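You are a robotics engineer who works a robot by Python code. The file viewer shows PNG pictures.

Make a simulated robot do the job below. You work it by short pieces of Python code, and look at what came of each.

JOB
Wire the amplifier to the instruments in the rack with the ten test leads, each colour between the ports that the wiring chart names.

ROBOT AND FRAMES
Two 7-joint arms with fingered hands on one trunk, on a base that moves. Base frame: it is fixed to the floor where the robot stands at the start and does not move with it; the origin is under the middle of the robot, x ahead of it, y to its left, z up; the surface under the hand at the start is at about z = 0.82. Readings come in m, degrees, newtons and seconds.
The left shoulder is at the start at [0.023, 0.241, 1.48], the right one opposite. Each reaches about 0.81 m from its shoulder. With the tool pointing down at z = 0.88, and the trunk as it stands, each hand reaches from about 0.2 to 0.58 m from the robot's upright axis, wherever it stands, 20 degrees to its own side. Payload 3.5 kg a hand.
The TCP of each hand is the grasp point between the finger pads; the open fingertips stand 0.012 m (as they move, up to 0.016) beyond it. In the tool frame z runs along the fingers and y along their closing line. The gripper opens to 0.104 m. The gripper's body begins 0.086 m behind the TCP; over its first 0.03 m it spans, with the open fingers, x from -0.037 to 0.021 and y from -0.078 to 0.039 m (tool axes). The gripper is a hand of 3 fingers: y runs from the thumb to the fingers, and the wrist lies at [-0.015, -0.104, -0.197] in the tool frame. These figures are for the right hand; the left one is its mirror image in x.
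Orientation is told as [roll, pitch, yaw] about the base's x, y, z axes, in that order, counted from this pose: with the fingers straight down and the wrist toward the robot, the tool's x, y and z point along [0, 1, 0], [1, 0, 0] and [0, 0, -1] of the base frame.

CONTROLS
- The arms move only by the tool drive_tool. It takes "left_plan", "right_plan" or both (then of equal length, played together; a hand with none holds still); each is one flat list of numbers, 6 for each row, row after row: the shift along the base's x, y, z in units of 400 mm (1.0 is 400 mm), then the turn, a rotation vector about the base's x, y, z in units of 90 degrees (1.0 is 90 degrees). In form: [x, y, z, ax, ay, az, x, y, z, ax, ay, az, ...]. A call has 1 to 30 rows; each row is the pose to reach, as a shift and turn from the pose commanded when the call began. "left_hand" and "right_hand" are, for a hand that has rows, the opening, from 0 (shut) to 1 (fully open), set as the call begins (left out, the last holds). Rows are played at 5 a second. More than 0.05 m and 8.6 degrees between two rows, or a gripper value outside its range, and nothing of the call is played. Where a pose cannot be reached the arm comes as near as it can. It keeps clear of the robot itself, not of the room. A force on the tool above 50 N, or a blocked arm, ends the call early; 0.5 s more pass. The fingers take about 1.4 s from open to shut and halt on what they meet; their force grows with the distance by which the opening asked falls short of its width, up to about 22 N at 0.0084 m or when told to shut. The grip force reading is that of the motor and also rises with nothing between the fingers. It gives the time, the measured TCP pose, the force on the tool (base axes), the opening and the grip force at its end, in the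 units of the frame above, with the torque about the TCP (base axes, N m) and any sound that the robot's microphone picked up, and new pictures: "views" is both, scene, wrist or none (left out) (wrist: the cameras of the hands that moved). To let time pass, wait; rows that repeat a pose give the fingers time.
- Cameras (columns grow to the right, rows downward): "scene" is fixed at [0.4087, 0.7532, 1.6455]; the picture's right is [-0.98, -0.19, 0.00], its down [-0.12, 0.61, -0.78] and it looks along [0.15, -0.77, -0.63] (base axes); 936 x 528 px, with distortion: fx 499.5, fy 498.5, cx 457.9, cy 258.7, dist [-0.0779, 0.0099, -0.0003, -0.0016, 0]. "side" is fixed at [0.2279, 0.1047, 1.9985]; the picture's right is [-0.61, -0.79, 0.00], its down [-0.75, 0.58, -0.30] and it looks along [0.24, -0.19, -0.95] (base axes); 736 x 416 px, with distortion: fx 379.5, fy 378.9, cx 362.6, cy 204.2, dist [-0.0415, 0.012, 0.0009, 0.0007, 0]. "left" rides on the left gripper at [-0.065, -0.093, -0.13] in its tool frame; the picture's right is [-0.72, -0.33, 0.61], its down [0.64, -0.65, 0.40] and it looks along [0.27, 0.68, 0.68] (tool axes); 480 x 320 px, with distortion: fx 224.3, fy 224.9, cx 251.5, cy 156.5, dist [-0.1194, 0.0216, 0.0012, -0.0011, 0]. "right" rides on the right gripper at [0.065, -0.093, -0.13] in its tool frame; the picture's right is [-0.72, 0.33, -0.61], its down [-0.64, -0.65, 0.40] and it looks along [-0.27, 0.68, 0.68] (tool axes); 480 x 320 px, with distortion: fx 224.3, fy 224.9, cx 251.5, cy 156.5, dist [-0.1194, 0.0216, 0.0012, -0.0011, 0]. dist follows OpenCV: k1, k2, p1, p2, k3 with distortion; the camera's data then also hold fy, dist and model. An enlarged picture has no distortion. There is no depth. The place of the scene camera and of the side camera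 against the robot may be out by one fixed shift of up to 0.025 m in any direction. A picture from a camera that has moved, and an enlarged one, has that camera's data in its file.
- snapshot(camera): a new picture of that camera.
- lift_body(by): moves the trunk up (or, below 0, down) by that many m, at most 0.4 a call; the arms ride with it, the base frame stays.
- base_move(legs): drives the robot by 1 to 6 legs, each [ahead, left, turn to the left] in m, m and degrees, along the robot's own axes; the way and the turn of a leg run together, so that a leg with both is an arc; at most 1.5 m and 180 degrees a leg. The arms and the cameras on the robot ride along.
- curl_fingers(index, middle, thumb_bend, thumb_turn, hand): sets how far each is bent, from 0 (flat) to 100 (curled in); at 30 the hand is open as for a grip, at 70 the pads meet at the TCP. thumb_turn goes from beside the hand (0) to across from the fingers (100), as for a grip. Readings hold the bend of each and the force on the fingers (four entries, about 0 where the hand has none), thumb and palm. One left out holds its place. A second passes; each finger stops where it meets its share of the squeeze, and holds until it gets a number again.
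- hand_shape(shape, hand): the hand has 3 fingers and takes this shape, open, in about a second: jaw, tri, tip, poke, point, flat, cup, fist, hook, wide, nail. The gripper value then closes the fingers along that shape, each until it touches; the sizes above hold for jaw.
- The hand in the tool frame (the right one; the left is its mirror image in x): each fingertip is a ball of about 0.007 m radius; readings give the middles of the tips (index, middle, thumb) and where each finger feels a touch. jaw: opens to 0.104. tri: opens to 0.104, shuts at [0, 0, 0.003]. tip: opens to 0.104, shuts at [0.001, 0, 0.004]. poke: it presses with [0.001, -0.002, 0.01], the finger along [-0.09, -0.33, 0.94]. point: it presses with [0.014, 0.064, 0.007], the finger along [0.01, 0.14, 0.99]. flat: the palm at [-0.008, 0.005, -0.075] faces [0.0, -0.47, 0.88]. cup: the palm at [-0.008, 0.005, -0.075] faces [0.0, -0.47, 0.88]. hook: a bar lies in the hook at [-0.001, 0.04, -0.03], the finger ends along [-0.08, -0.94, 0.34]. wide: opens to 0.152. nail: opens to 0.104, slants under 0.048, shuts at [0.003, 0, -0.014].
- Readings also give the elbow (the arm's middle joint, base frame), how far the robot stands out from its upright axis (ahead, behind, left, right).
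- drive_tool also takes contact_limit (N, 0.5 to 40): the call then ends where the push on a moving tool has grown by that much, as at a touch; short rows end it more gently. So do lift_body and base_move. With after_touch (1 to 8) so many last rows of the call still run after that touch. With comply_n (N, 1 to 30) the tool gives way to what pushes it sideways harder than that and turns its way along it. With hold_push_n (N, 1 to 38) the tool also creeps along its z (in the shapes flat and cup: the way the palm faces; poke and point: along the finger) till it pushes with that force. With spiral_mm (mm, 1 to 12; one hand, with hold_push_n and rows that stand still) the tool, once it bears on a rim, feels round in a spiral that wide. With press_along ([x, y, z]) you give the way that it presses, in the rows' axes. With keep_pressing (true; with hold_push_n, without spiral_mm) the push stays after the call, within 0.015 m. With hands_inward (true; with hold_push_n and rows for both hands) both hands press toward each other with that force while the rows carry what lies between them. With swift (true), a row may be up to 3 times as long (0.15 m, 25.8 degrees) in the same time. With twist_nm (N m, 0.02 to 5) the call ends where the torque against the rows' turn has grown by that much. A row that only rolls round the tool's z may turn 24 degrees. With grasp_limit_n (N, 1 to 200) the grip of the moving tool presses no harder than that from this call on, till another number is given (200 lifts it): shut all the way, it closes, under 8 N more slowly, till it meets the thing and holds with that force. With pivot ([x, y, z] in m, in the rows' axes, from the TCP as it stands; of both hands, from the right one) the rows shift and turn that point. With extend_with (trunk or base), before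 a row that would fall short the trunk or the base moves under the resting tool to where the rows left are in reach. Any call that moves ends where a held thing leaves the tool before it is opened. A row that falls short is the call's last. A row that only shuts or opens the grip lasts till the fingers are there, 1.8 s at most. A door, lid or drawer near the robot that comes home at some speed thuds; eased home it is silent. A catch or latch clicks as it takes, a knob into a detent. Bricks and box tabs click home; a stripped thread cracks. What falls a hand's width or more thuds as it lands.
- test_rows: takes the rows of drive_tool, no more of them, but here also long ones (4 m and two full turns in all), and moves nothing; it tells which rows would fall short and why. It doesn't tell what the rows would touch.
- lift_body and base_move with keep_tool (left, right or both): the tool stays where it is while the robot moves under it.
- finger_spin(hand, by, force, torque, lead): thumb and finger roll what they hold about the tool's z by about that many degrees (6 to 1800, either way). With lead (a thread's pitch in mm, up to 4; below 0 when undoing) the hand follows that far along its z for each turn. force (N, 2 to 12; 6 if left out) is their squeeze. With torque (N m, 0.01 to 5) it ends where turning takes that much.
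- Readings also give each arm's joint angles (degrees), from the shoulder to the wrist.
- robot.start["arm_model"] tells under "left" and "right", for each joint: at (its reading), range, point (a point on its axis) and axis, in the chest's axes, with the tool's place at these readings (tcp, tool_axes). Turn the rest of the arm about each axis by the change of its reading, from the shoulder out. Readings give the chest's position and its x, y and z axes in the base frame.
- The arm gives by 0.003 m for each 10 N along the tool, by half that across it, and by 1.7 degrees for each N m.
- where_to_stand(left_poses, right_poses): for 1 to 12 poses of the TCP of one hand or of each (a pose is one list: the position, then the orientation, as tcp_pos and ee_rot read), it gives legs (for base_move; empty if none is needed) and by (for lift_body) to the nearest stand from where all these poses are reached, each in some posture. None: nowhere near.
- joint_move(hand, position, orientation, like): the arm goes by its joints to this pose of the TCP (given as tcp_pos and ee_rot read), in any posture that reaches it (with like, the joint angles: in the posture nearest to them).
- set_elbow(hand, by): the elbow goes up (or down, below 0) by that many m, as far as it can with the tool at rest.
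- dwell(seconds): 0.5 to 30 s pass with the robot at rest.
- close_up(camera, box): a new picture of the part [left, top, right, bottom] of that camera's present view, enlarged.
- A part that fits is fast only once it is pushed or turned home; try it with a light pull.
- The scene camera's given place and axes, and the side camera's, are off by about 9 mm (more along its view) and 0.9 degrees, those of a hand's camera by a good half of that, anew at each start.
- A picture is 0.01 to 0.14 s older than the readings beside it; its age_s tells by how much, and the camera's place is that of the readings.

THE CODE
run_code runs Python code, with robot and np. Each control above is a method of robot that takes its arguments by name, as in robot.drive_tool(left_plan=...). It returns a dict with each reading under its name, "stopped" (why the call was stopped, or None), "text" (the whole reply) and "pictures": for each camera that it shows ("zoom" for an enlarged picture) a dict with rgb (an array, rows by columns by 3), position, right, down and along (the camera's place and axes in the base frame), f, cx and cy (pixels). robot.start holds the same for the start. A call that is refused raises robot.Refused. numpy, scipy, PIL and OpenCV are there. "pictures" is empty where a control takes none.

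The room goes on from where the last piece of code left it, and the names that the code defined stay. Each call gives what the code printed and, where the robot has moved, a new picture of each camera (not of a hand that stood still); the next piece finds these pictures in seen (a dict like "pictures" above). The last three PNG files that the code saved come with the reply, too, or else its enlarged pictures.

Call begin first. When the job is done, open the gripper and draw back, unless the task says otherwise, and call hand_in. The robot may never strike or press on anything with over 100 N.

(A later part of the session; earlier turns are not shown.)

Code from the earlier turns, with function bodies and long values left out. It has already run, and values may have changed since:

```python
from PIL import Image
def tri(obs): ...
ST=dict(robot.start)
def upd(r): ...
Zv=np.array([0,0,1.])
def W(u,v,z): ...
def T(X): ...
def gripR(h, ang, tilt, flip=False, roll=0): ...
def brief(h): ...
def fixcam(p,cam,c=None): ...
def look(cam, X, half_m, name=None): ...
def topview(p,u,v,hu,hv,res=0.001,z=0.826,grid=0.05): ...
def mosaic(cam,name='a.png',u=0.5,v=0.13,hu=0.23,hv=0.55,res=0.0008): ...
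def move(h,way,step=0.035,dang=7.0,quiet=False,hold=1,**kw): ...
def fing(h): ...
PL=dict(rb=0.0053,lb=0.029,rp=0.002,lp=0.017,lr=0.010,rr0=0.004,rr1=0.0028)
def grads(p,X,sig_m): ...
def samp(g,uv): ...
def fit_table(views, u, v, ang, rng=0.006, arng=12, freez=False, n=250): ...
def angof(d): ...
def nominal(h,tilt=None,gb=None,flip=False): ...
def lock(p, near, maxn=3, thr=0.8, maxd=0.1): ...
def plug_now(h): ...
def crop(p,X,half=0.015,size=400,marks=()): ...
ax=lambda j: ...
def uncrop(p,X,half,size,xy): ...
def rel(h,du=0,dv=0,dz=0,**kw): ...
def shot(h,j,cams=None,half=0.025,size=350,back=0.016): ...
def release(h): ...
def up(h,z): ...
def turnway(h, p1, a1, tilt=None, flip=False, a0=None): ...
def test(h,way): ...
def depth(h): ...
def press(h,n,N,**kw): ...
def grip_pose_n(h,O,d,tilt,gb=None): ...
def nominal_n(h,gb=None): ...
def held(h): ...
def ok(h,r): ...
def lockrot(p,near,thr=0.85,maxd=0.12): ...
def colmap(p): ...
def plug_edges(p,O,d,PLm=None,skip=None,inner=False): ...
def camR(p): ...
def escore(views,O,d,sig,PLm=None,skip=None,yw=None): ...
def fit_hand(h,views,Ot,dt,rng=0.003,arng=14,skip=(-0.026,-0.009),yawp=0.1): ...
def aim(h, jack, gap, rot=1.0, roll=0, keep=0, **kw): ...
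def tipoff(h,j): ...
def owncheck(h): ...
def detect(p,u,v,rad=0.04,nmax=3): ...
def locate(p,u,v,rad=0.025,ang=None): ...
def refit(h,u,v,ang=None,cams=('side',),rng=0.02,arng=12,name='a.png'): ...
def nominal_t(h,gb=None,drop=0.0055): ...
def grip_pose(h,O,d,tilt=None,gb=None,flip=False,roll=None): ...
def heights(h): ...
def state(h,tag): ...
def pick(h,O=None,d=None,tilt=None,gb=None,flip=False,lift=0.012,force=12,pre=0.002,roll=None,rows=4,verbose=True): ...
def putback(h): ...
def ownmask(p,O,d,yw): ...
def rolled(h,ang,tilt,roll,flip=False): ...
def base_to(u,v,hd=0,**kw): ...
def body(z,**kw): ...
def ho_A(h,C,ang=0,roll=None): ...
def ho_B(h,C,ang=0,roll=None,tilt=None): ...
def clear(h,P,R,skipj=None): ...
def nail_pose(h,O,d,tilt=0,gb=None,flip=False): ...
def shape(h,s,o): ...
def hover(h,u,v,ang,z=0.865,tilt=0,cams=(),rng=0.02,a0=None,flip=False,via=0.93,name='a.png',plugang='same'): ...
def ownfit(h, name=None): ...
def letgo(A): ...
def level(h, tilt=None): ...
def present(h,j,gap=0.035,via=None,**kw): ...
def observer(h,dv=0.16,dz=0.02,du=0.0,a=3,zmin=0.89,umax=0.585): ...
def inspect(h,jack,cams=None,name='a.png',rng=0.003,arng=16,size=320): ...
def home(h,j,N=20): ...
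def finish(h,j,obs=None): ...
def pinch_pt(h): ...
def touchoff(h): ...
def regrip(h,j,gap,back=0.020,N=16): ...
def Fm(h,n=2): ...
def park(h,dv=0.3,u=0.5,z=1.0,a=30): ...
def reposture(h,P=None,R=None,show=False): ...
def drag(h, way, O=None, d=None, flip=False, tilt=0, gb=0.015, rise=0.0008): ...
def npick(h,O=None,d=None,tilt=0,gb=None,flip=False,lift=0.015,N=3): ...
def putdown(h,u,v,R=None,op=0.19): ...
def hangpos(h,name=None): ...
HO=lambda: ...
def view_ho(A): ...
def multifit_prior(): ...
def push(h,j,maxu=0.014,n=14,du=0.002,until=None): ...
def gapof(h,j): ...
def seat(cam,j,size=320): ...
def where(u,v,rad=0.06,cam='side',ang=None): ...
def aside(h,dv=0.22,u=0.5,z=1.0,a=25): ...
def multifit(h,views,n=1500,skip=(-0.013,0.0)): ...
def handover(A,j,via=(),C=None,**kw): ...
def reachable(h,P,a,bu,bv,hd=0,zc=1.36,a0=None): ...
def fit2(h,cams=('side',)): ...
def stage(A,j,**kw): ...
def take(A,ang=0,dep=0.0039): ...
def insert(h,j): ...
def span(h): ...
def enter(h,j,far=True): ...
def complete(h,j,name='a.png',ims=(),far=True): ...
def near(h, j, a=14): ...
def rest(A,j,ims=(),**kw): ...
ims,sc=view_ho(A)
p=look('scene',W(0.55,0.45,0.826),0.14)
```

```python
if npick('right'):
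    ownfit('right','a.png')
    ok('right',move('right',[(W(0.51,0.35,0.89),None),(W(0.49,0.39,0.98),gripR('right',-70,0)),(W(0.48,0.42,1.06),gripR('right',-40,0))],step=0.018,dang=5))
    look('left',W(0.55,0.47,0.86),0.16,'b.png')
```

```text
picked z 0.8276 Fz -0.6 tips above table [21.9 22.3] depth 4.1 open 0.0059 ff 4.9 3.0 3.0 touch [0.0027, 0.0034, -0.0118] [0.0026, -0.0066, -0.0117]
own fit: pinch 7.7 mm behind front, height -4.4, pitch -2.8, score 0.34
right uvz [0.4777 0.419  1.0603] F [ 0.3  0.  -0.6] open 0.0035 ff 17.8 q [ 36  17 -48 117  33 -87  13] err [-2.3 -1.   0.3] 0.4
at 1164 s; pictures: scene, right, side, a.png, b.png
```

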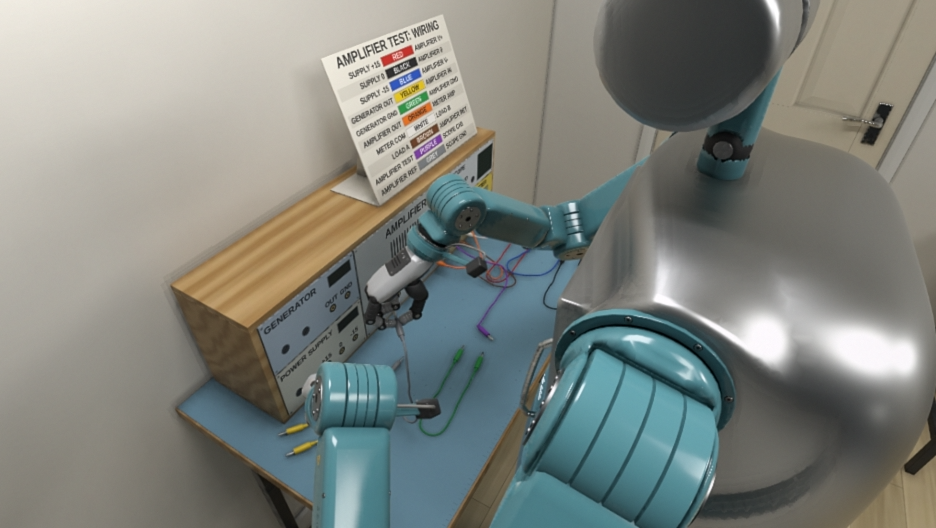

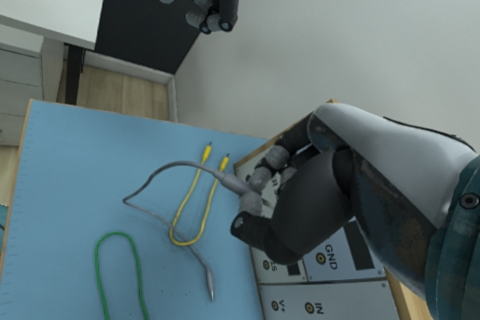

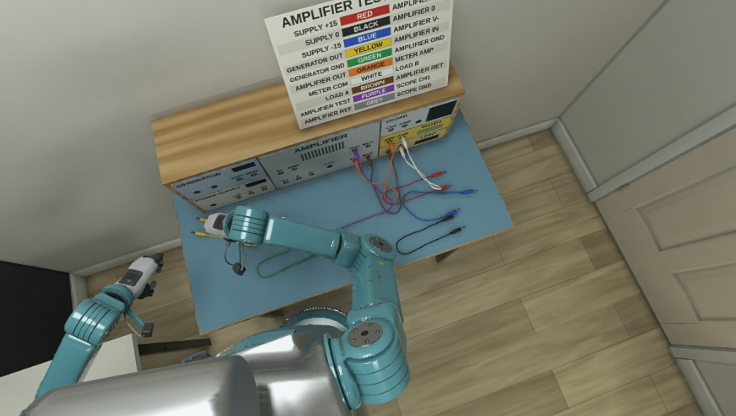

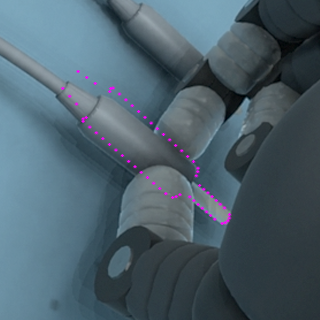

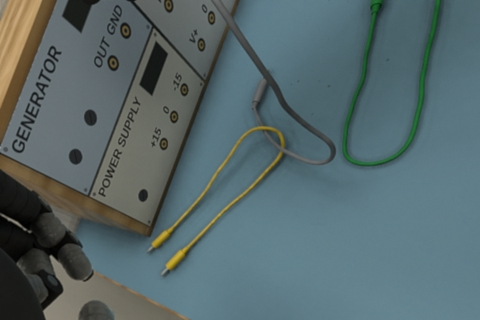

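```python
fing('right')
ok('right',move('right',[(W(0.47,0.36,1.07),None)],step=0.012))
body(1.47); fing('right')
look('left',W(0.52,0.42,0.88),0.2,'a.png')
body(1.57); fing('right')
look('left',W(0.50,0.42,0.90),0.2,'b.png');
```

```text
open 0.0035 ff 17.8 [13.3, 0.0, 0.0, 0.0, 13.2, 0.0] tips [[0.0026, 0.0081, -0.013], [-0.0085, -0.0037, -0.0553], [0.0028, -0.0106, -0.0152]] touch [[0.0015, 0.0031, -0.0102], None, [0.0018, -0.0063, -0.0112]]
right uvz [0.4706 0.3587 1.0706] F [-0.1 -0.1 -0.3] open 0.0026 ff 21.9 q [ 33  27 -41 125  41 -87  10] err [ 0.6 -1.3  0.6] 0.4
chest [0.088 0.418 1.471] None
  open 0.0024 ff 22.3 [19.5, 0.0, 0.0, 0.0, 19.0, 0.0] tips [[0.0041, 0.008, -0.0133], [-0.008, -0.0025, -0.0589], [0.0028, -0.0106, -0.0152]] touch [[0.0042, 0.0037, -0.0085], None, [0.0046, -0.0061, -0.0101]]
chest [0.085 0.418 1.571] None
  open 0.0024 ff 22.3 [20.4, 0.0, 0.0, 0.0, 20.5, 0.1] tips [[0.0041, 0.008, -0.0133], [-0.008, -0.0025, -0.0589], [0.0028, -0.0106, -0.0152]] touch [[0.002, 0.003, -0.0102], None, [0.0022, -0.006, -0.01]]
at 1174 s; pictures: scene, right, left, side, a.png, b.png
```

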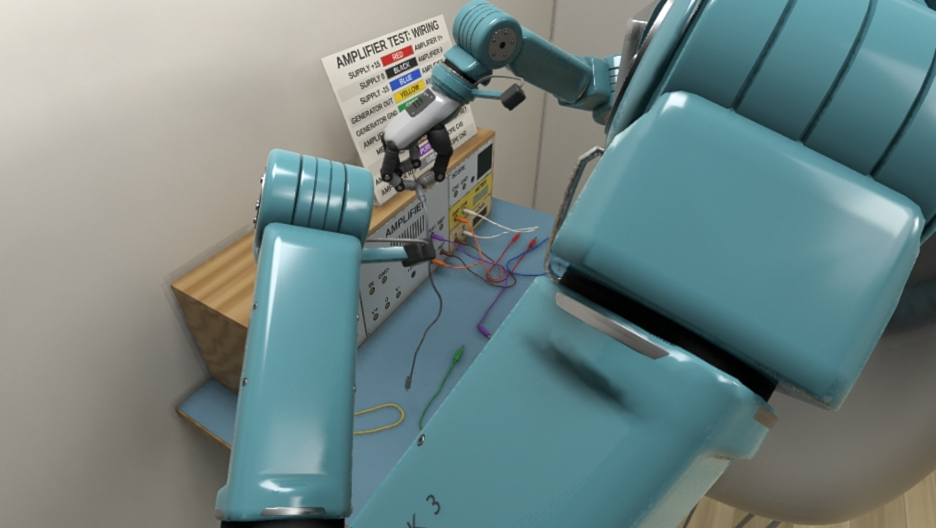

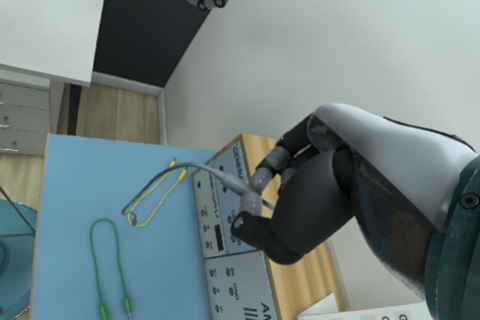

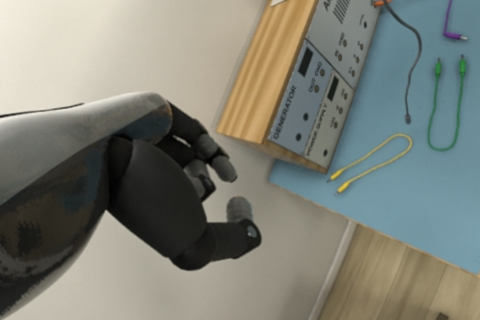

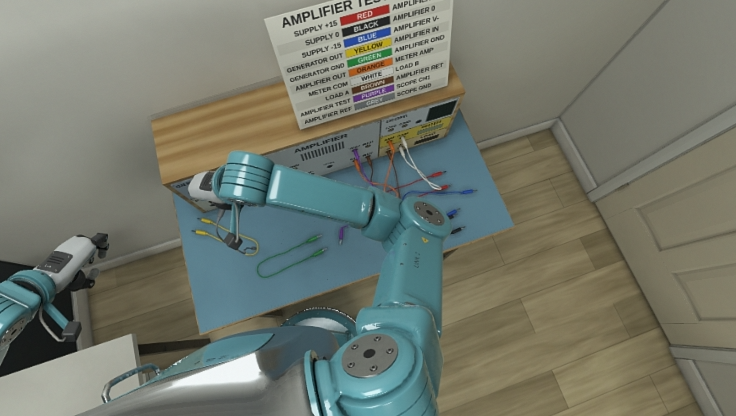

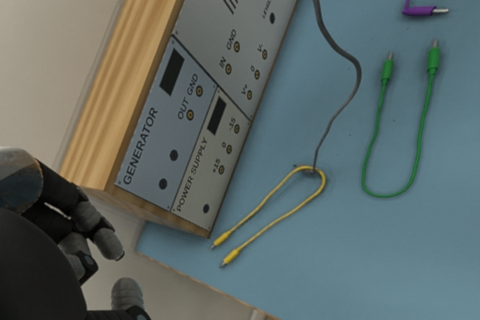

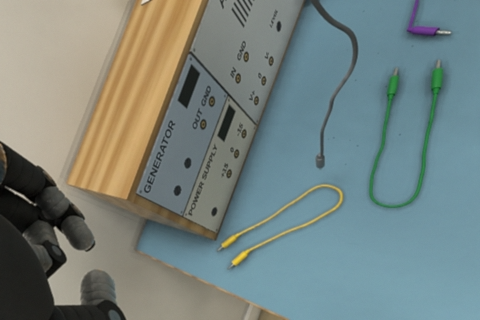

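```python
h='right'
ok(h,move(h,[(W(0.44,0.42,1.28),gripR(h,0,0))],step=0.012,dang=4,hold=4))
base_to(0.082,0.16,0); print(brief(h),held(h))
upd(robot.dwell(seconds=2))
```

```text
right uvz [0.4396 0.4208 1.2805] F [-1.3 -0.5  0.2] open 0.0024 ff 22.0 q [ 45  22 -53 109  68 -80 -23] err [-0.4  0.8  0.5] 0.1
base [0.084 0.159 0.835] None
right uvz [0.4392 0.1611 1.2813] F [-0.2  0.   0.4] open 0.0024 ff 21.6 q [ 45  22 -53 109  68 -80 -23] True
at 1186 s; pictures: scene, right, left, side
```

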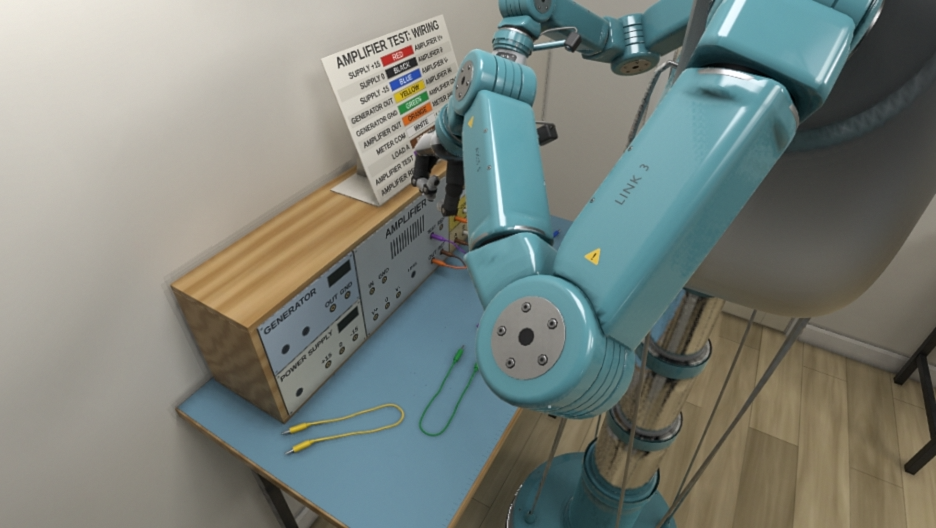

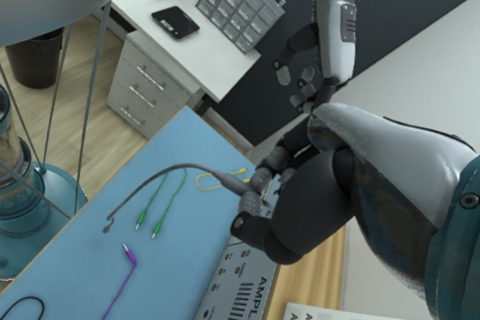

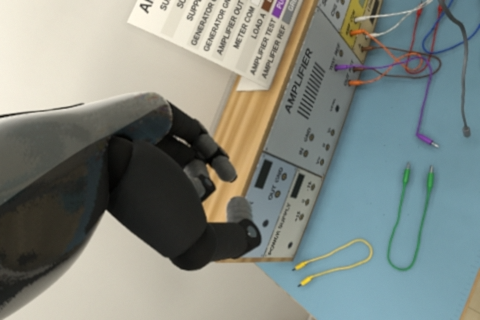

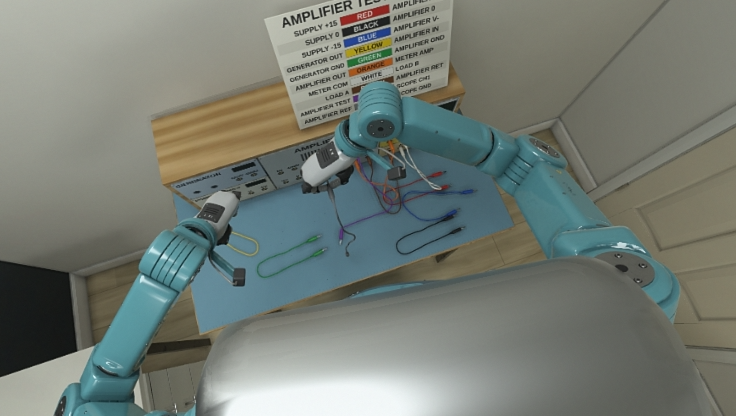

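```python
X=tri([(fixcam(seen['left'],'left'),(467,135)),(fixcam(seen['right'],'right'),(105,231)),(fixcam(seen['side'],'side'),(347,255))]); print(T(X[0]),X[1])
zt=1.281-(T(X[0])[2]-0.82); print(zt)
ok(h,move(h,[(W(0.44,0.155,zt),None),(W(0.44,0.11,zt-0.03),None),(W(0.44,0.04,zt-0.05),None),(W(0.45,0.0,1.10),None)],step=0.010,hold=2))
look('left',W(0.42,0.08,0.86),0.16,'a.png');
```

```text
[0.3717 0.1612 0.8897] [0.0011982495738473615, 0.001035556203283232, 0.0009394425850238226]
1.2112857132904469
right uvz [ 0.4495 -0.0006  1.1002] F [0.  0.5 0.4] open 0.0025 ff 21.5 q [ 27  40 -50  90  79 -61 -64] err [-0.5 -0.6  0.2] 0.0
at 1193 s; pictures: scene, right, side, a.png
```

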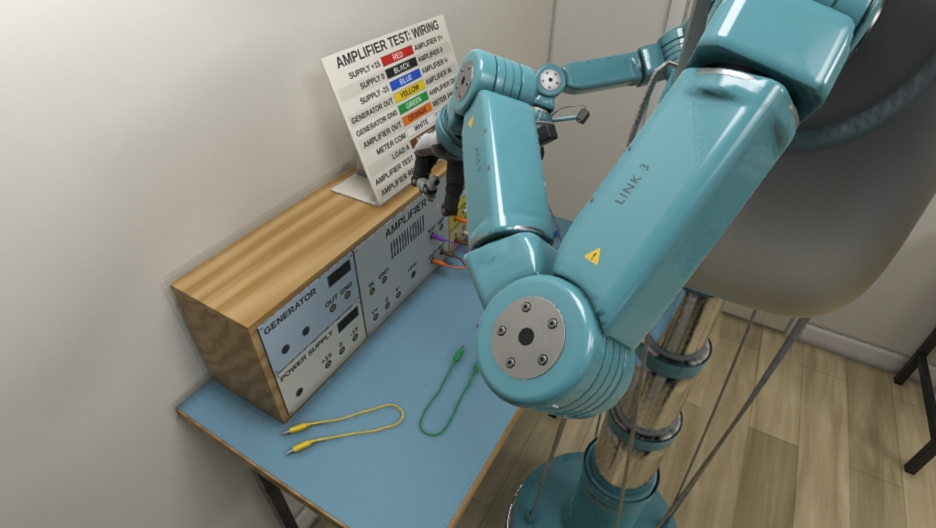

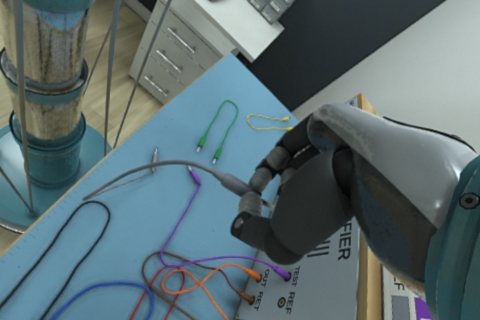

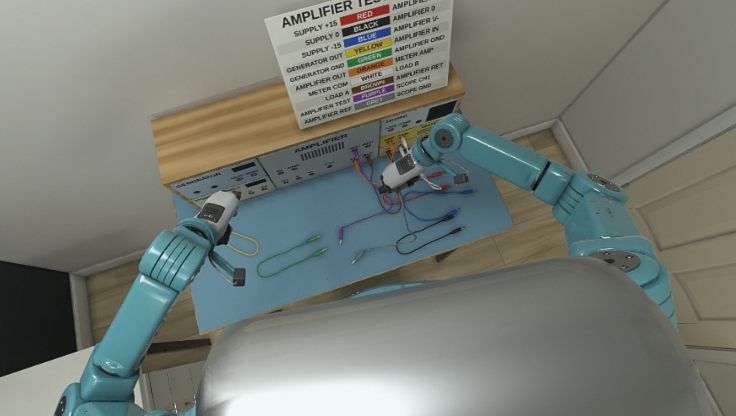

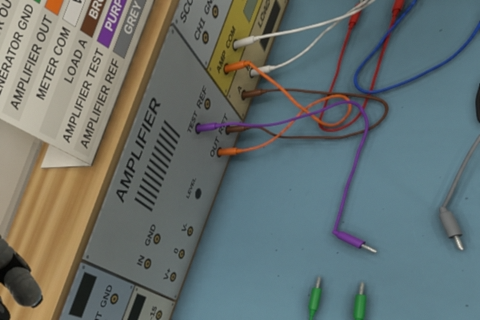

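```python
body(1.36,keep_tool='right')
base_to(0.082,0.01,0,keep_tool='right'); print(brief('right'),held('right'))
reposture('left',W(0.46,0.24,1.04),gripR('left',25,10))
A='right'
ok(A,move(A,[ho_A(A,HO()+Zv*0.01)],step=0.015,dang=5,hold=2))
ims,sc=view_ho(A); Image.fromarray(np.hstack(ims)).save('a.png'); fing(A)
```

```text
chest [0.097 0.159 1.361] None
base [0.079 0.011 1.035] None
right uvz [ 0.4506 -0.0003  1.1005] F [-0.6 -0.   0.9] open 0.0024 ff 21.9 q [ 52  25 -54 111  73 -81 -20] True
reposture [ 10.  43. -12. 125.  61. -78. -34.] worst (160, 'midPIP', 'rack')
left uvz [0.4608 0.2391 1.0399] F [-0.4  0.3 -0.1] open 0.0178 ff 0.1 q [ 10  44 -13 124  61 -76 -33] None
right uvz [0.5122 0.0172 0.9634] F [-0.5  0.2  0.1] open 0.0024 ff 21.9 q [ 30  18 -39  71 102 -61 -85] err [-0.8  0.9  1.2] 0.3
held: pinch 9.6 behind front, height -6.6, side -0.8, pitch 15 yaw -0 [0.29, 0.37, 0.2]
  open 0.0024 ff 22.2 [21.4, 0.0, 0.0, 0.0, 21.4, 0.0] tips [[0.004, 0.0068, -0.0128], [-0.008, -0.0025, -0.0589], [0.0028, -0.0106, -0.0152]] touch [[0.0012, 0.0028, -0.009], None, [0.0018, -0.0063, -0.0118]]
at 1209 s; pictures: scene, right, left, side, a.png
```

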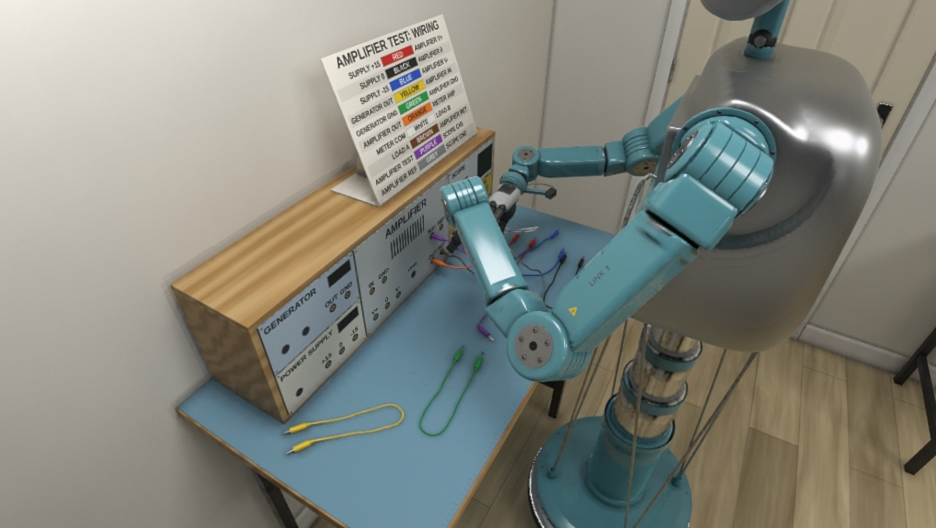

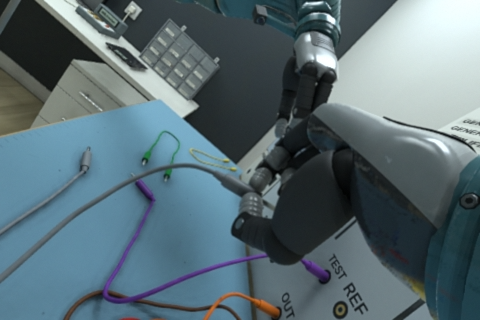

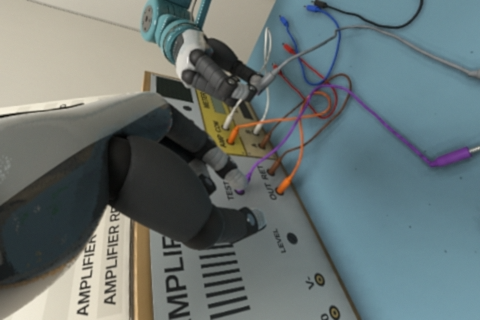

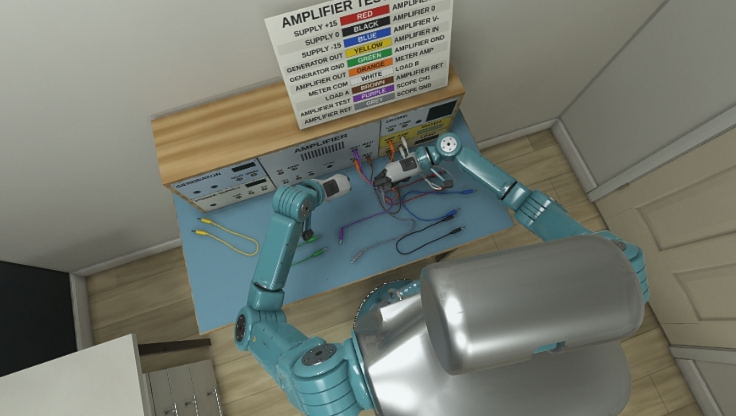

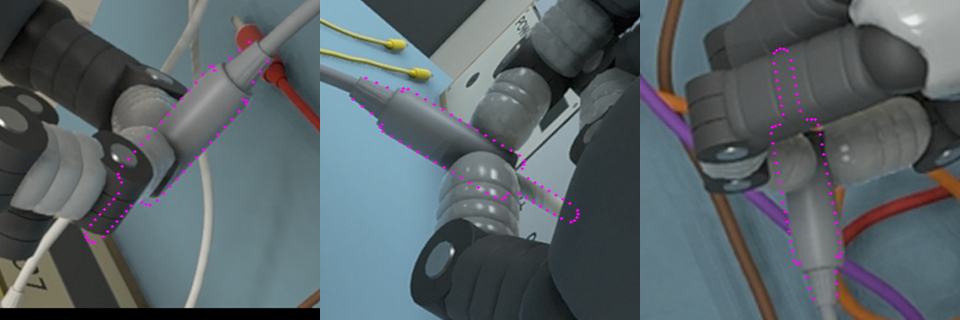

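```python
print(rest('right','REF',ims)); print(brief('left'))
```

```text
B shut open 0.0055 ff 16.5 touch [-0.0012, 0.0043, 0.0043] [-0.001, -0.0062, 0.0027] A holds True
tilt 35 clear at home (7, 'thumbIP', 'TEST')
fit [np.float64(0.27), np.float64(0.41)] dx [-2.6 -0.3 -0.2 -0.3  0.  -0.4] yaw/pitch [ 0.4 -0.1] tip-port [-38.2  -0.7  -1.4]
fit [np.float64(0.34), np.float64(0.22)] dx [-0.6  0.7  1.5  0.5 -0.6  0.3] yaw/pitch [-0.8  1.3] tip-port [-6.6  0.2 -0. ]
before port [-4.3 -0.9 -0.6]
entered [ 7.6 -1.3  0.4] F [-1.1  0.   0.6]
  push (u/F/Fz) -30/2/1 -27/3/0 -25/6/-0 until span 0.0112 touch -0.1
heard snap
  push (u/F/Fz) -23/9/1 -22/12/-0 -19/8/0 snap span 0.0109 touch -0.4
gap REF left 9.8 mm score 0.28
True
left uvz [0.5778 0.0028 1.    ] F [-0.6  0.9 -0.5] open 0.0189 ff 0.0 q [ 34  13 -48  94  37 -57 -55]
at 1243 s; pictures: scene, right, left, side, a.png, b.png
```

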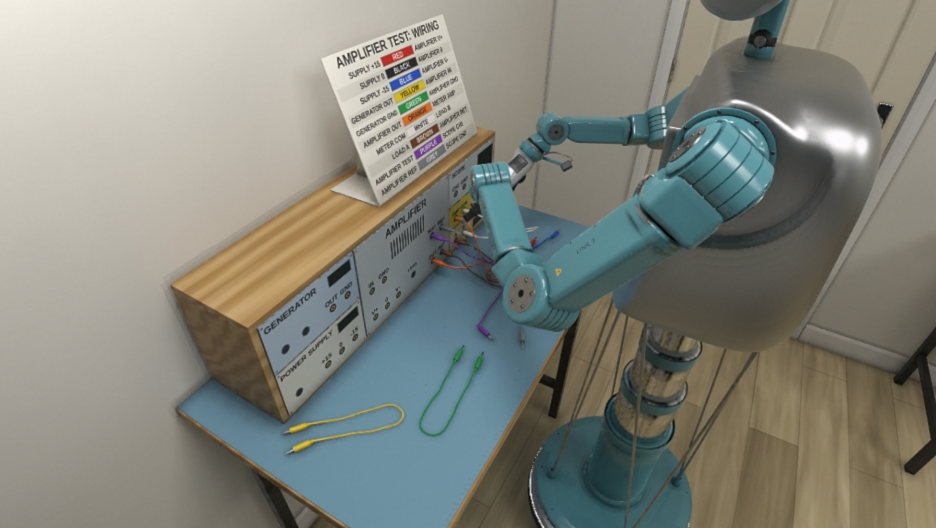

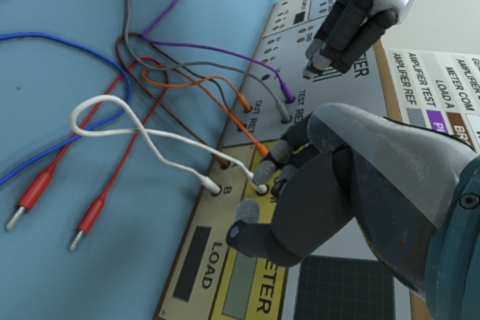

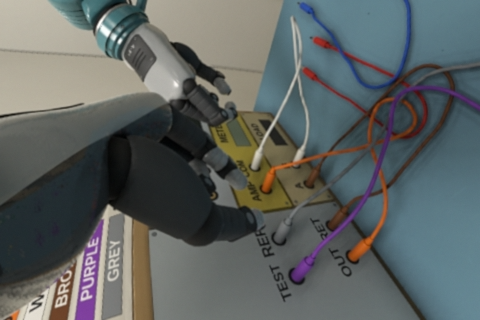

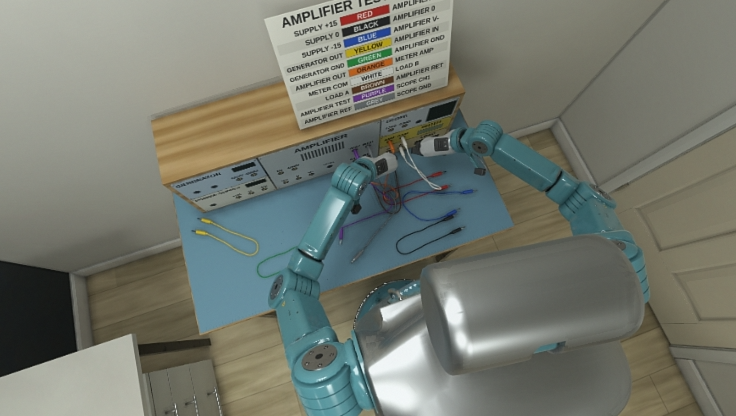

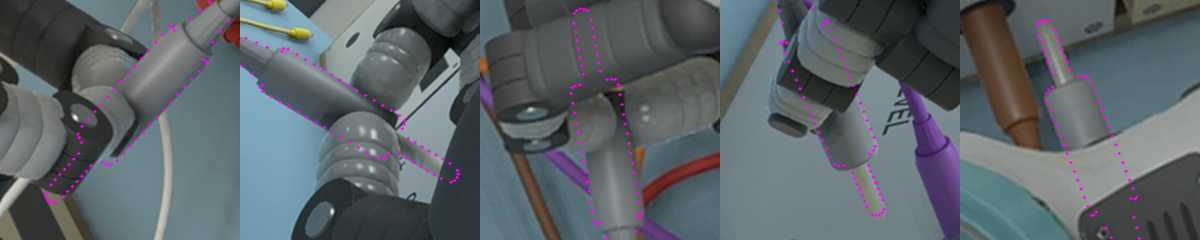

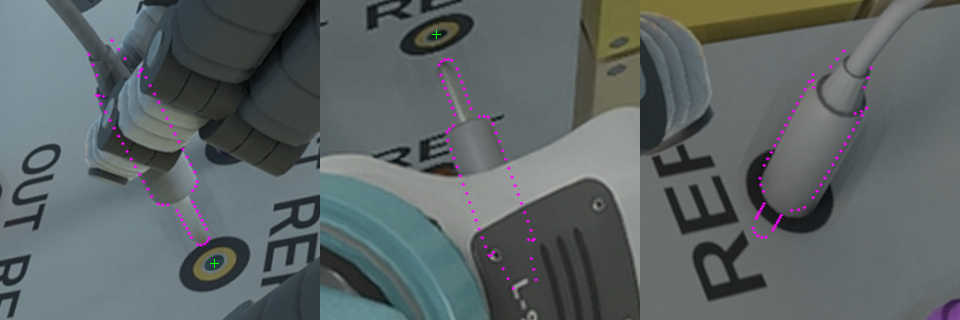

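```python
aside('right',0.24,0.48,1.06,25); reposture('right')
move('left',[(W(0.50,0.12,1.03),gripR('left',20,10)),(W(0.46,0.26,1.03),gripR('left',50,0))],quiet=True)
base_to(0.075,-0.09,0)
shape('left','nail',0.17)
u,v,a,s=where(0.37,0.13,0.04,'side',120)
print(reachable('left',W(u,v,0.815),a,0.075,-0.09))
Image.fromarray(mosaic('side',None,v=.12,hv=.52,u=.49,hu=.21)).save('b.png')
```

```text
reposture [ 13.  45.  -9. 123.  64. -79. -34.] worst (139, 'midPIP', 'rack')
right uvz [ 0.4805 -0.2295  1.0597] F [-0.1 -0.3  0.5] open 0.018 ff 0.0 q [ 13  47 -11 123  65 -77 -33] None
base [ 0.076 -0.091  1.135] None
seen at [0.372 0.13 ] ang 119 score 0.52
(0.0, [-16, 22, -33, 107, -27, -69, 75], [0.05, 0.25, 1.08])
at 1253 s; pictures: scene, right, left, side, b.png
```

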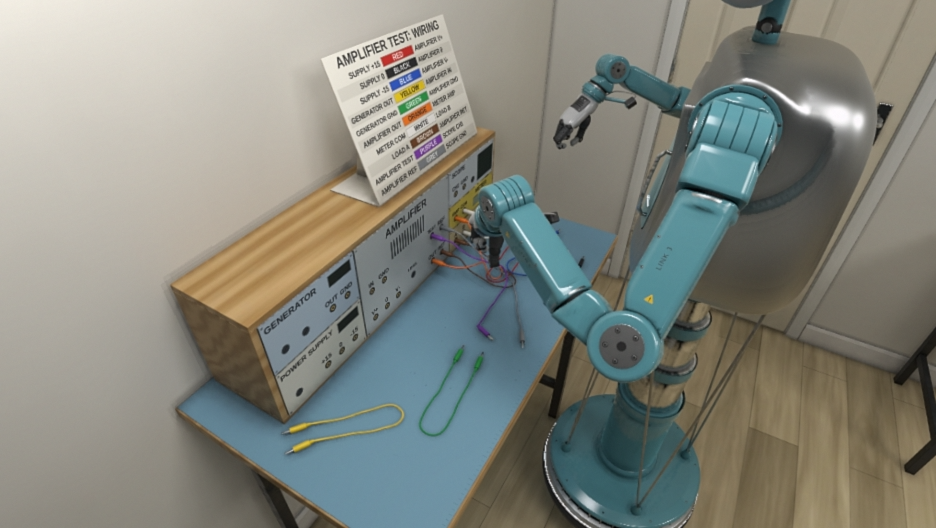

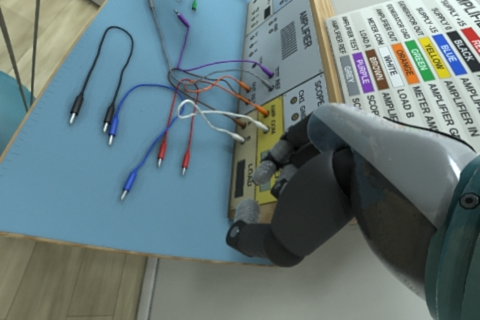

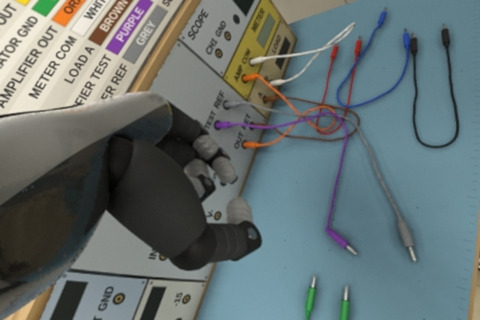

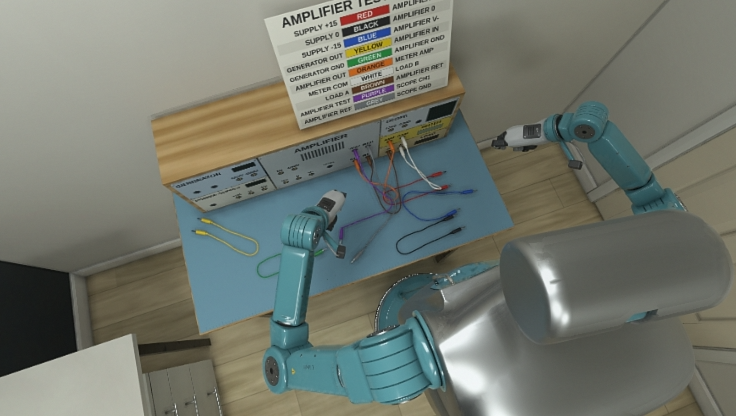

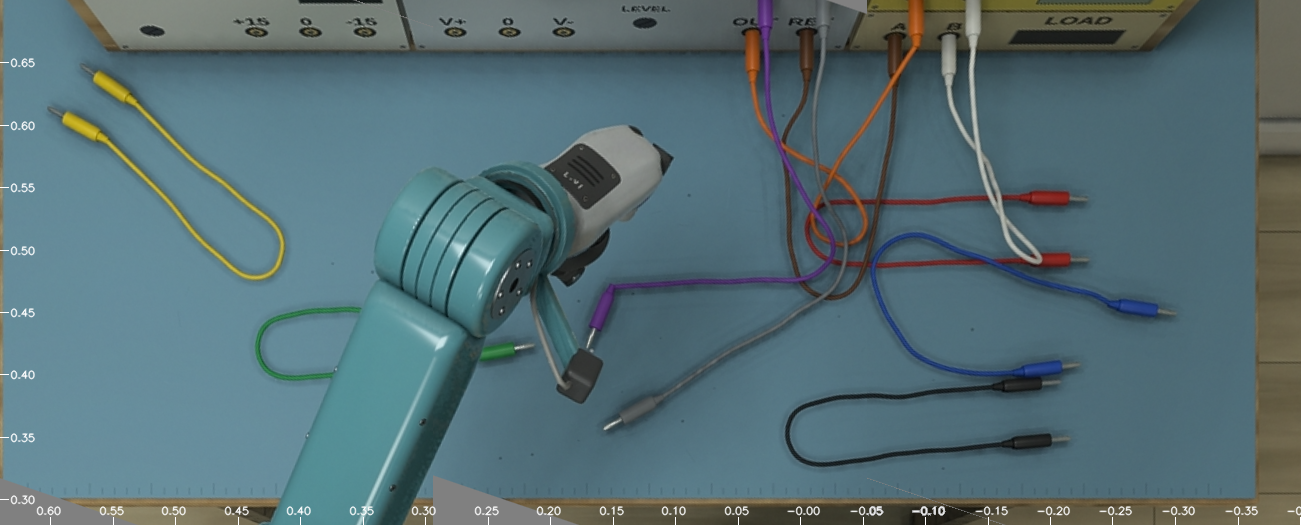

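```python
s=hover('left',u,v,a,z=.885,tilt=0,rng=.012)
if s>0.42 and npick('left'):
    ownfit('left','b.png'); A='left'
    ok(A,move(A,[(W(0.385,0.11,0.90),None),(W(0.43,0.04,0.97),gripR(A,60,0)),(W(0.48,-0.03,1.0),gripR(A,0,0)),ho_A(A,HO()+Zv*0.04)],step=0.018,dang=5,hold=2))
    ims,sc=view_ho(A); Image.fromarray(np.hstack(ims)).save('c.png'); fing(A)
```

```text
left uvz [0.37   0.1261 0.8843] F [-0.1  0.1  0.4] open 0.018 ff 0.0 q [-21  12 -22 123 -28 -75  55] err [-1.8 -3.7 -0.7] 0.1
plug front [0.3691 0.1391 0.824 ] centre [0.377 0.126] ang 120.0 score 0.45
picked z 0.8253 Fz -0.1 tips above table [19.4 21.9] depth 0.0 open 0.005 ff 21.7 21.2 18.5 touch [-0.0021, 0.004, -0.0114] [-0.0022, -0.0057, -0.0124]
own fit: pinch 8.1 mm behind front, height -2.0, pitch 6.4, score 0.36
left uvz [ 0.5128 -0.0977  0.9917] F [-0.4 -0.1 -0.1] open 0.004 ff 22.1 q [ 31  14 -33  73  95 -67 -80] err [-0.2 -0.8 -0.5] 0.3
held: pinch 8.1 behind front, height -5.4, side -0.7, pitch -7 yaw 0 [0.17, 0.32, 0.21]
  open 0.004 ff 22.5 [24.3, 0.0, 0.0, 0.0, 19.3, 0.1] tips [[-0.0045, 0.0083, -0.0136], [0.0089, -0.0033, -0.0591], [-0.0028, -0.0107, -0.0147]] touch [[-0.0017, 0.0032, -0.0109], None, [-0.0023, -0.0046, -0.0132]]
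at 1279 s; pictures: scene, right, left, side, a.png, b.png, c.png
```

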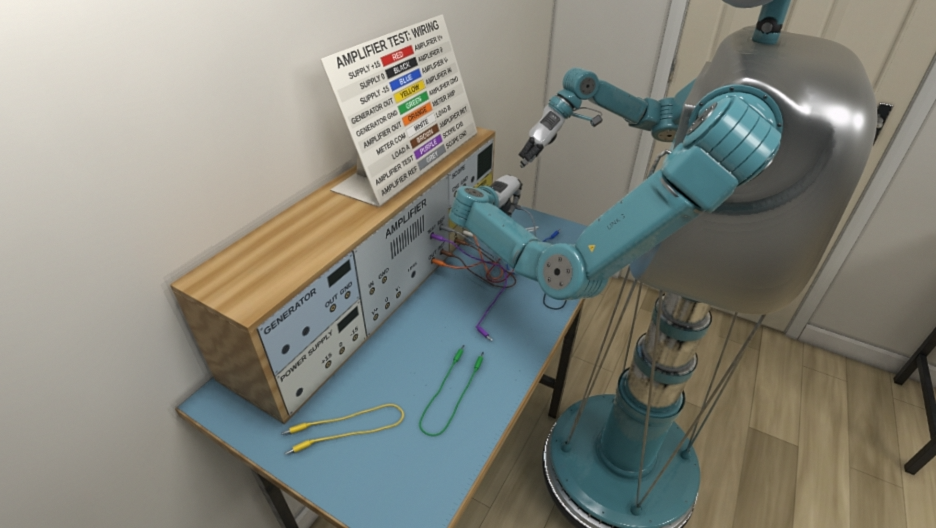

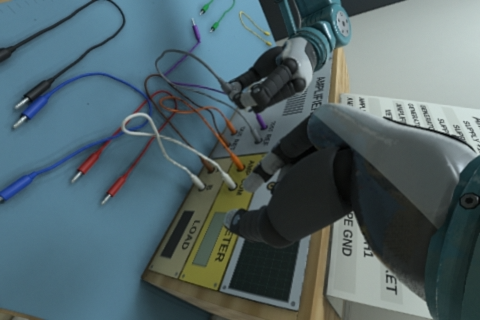

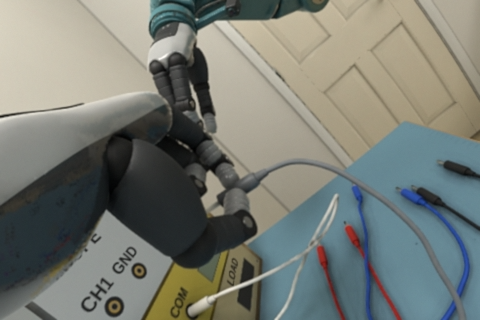

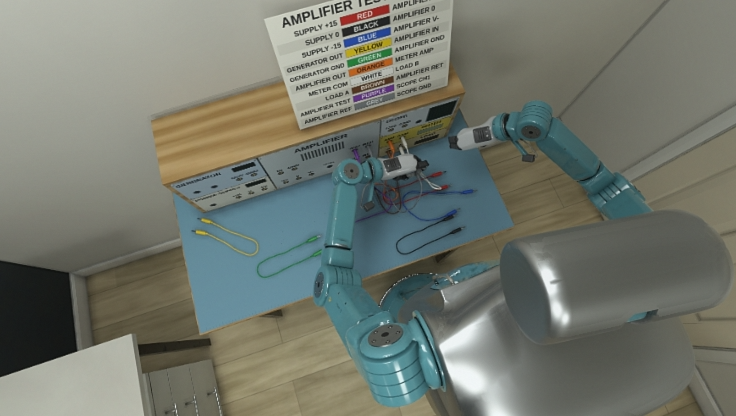

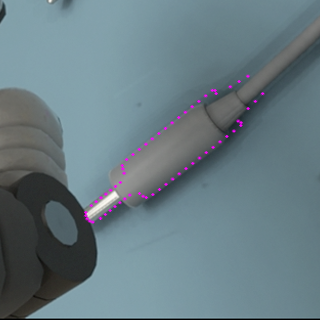

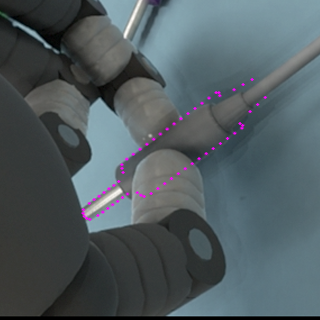

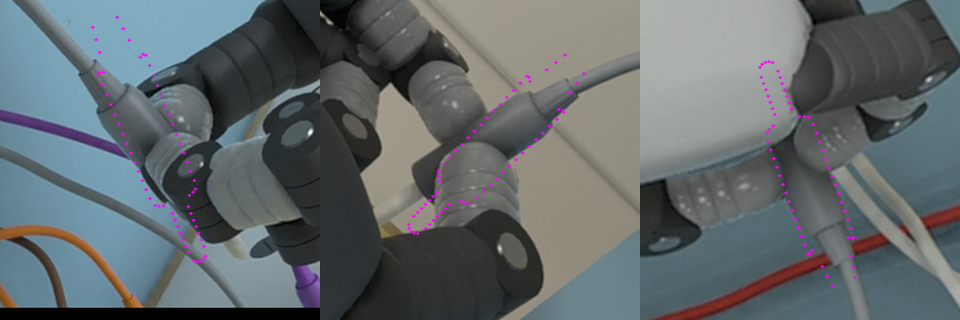

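```python
aside('right',0.24,0.48,1.06,25)
A='left'
ok(A,move(A,[(W(0.48,-0.03,1.0),gripR(A,0,0)),(W(0.43,0.04,0.97),gripR(A,60,0)),(W(0.40,0.085,0.90),gripR(A,95,0))],step=0.018,dang=5,quiet=True))
putdown(A,0.395,0.09,op=0.17)
print(brief(A))
s=refit(A,0.395,0.088,95,cams=('side',),rng=0.012)
print(PL)
```

```text
down [ 9.4 11. ]
left uvz [0.3951 0.0907 0.887 ] F [ 0.4  0.  -0.6] open 0.0168 ff 0.1 q [-12  23 -30 121 -13 -69  44]
plug front [0.3952 0.1004 0.824 ] centre [0.397 0.086] ang 98.0 score 0.50
{'rb': 0.00525, 'lb': 0.0305, 'rp': 0.0019, 'lp': 0.017, 'lr': 0.01, 'rr0': 0.0036, 'rr1': 0.0024}
at 1293 s; pictures: scene, right, left, side, a.png
```

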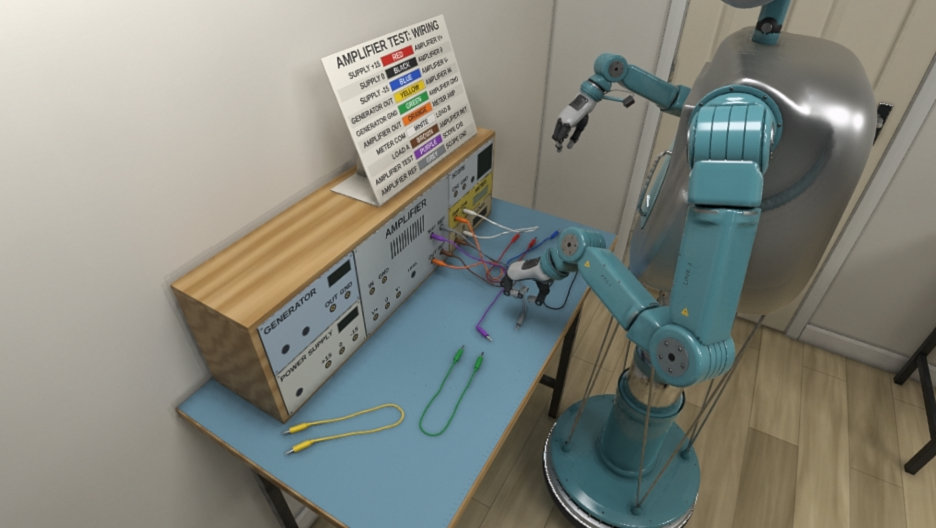

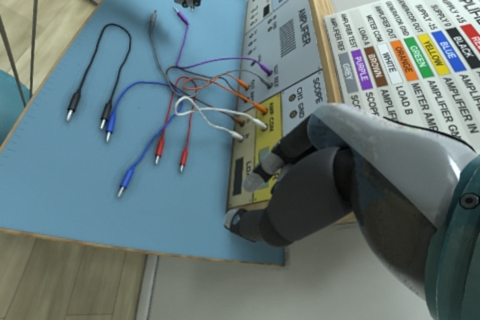

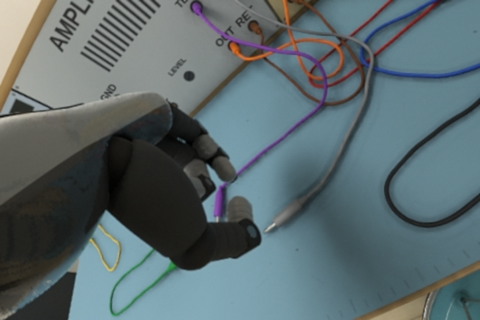

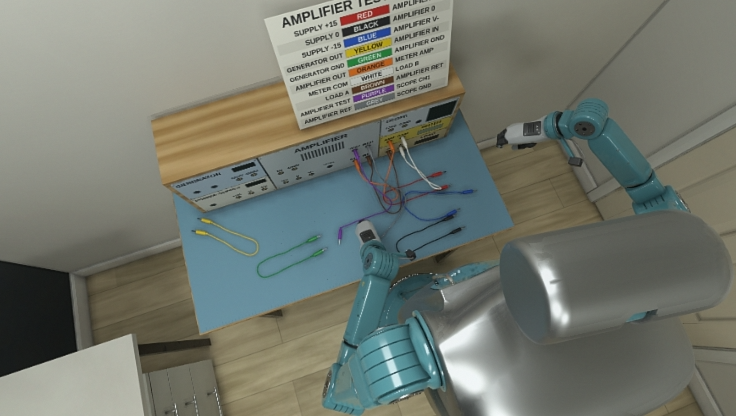

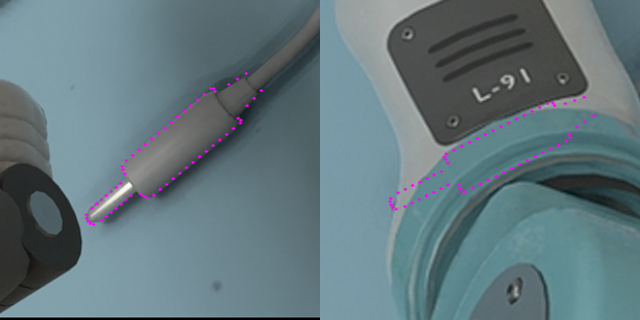

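```python
if npick('left'):
    ownfit('left','b.png'); A='left'
    ok(A,move(A,[(W(0.40,0.085,0.90),None),(W(0.43,0.04,0.97),gripR(A,60,0)),(W(0.48,-0.03,1.0),gripR(A,0,0)),ho_A(A,HO()+Zv*0.04)],step=0.018,dang=5,hold=2))
    ims,sc=view_ho(A); Image.fromarray(np.hstack(ims)).save('c.png'); fing(A)
```

```text
picked z 0.8254 Fz -0.1 tips above table [20.4 22. ] depth 0.0 open 0.0045 ff 22.3 19.5 18.6 touch [-0.0023, 0.0039, -0.0117] [-0.0026, -0.0063, -0.0139]
own fit: pinch 4.4 mm behind front, height 1.3, pitch 6.6, score 0.35
left uvz [ 0.5122 -0.097   0.9911] F [-0.6 -0.4 -0.1] open 0.0041 ff 22.1 q [ 31  14 -34  73  96 -66 -81] err [-0.8 -0.1 -1.1] 0.5
held: pinch 7.6 behind front, height -5.0, side 1.1, pitch 6 yaw 2 [0.31, 0.44, 0.21]
  open 0.0041 ff 22.3 [22.7, 0.0, 0.0, 0.0, 19.2, 0.1] tips [[-0.0039, 0.0072, -0.0145], [0.0091, -0.0025, -0.0586], [-0.0036, -0.0104, -0.016]] touch [[-0.0018, 0.004, -0.0111], None, [-0.0033, -0.0054, -0.0131]]
at 1312 s; pictures: scene, right, left, side, b.png, c.png
```

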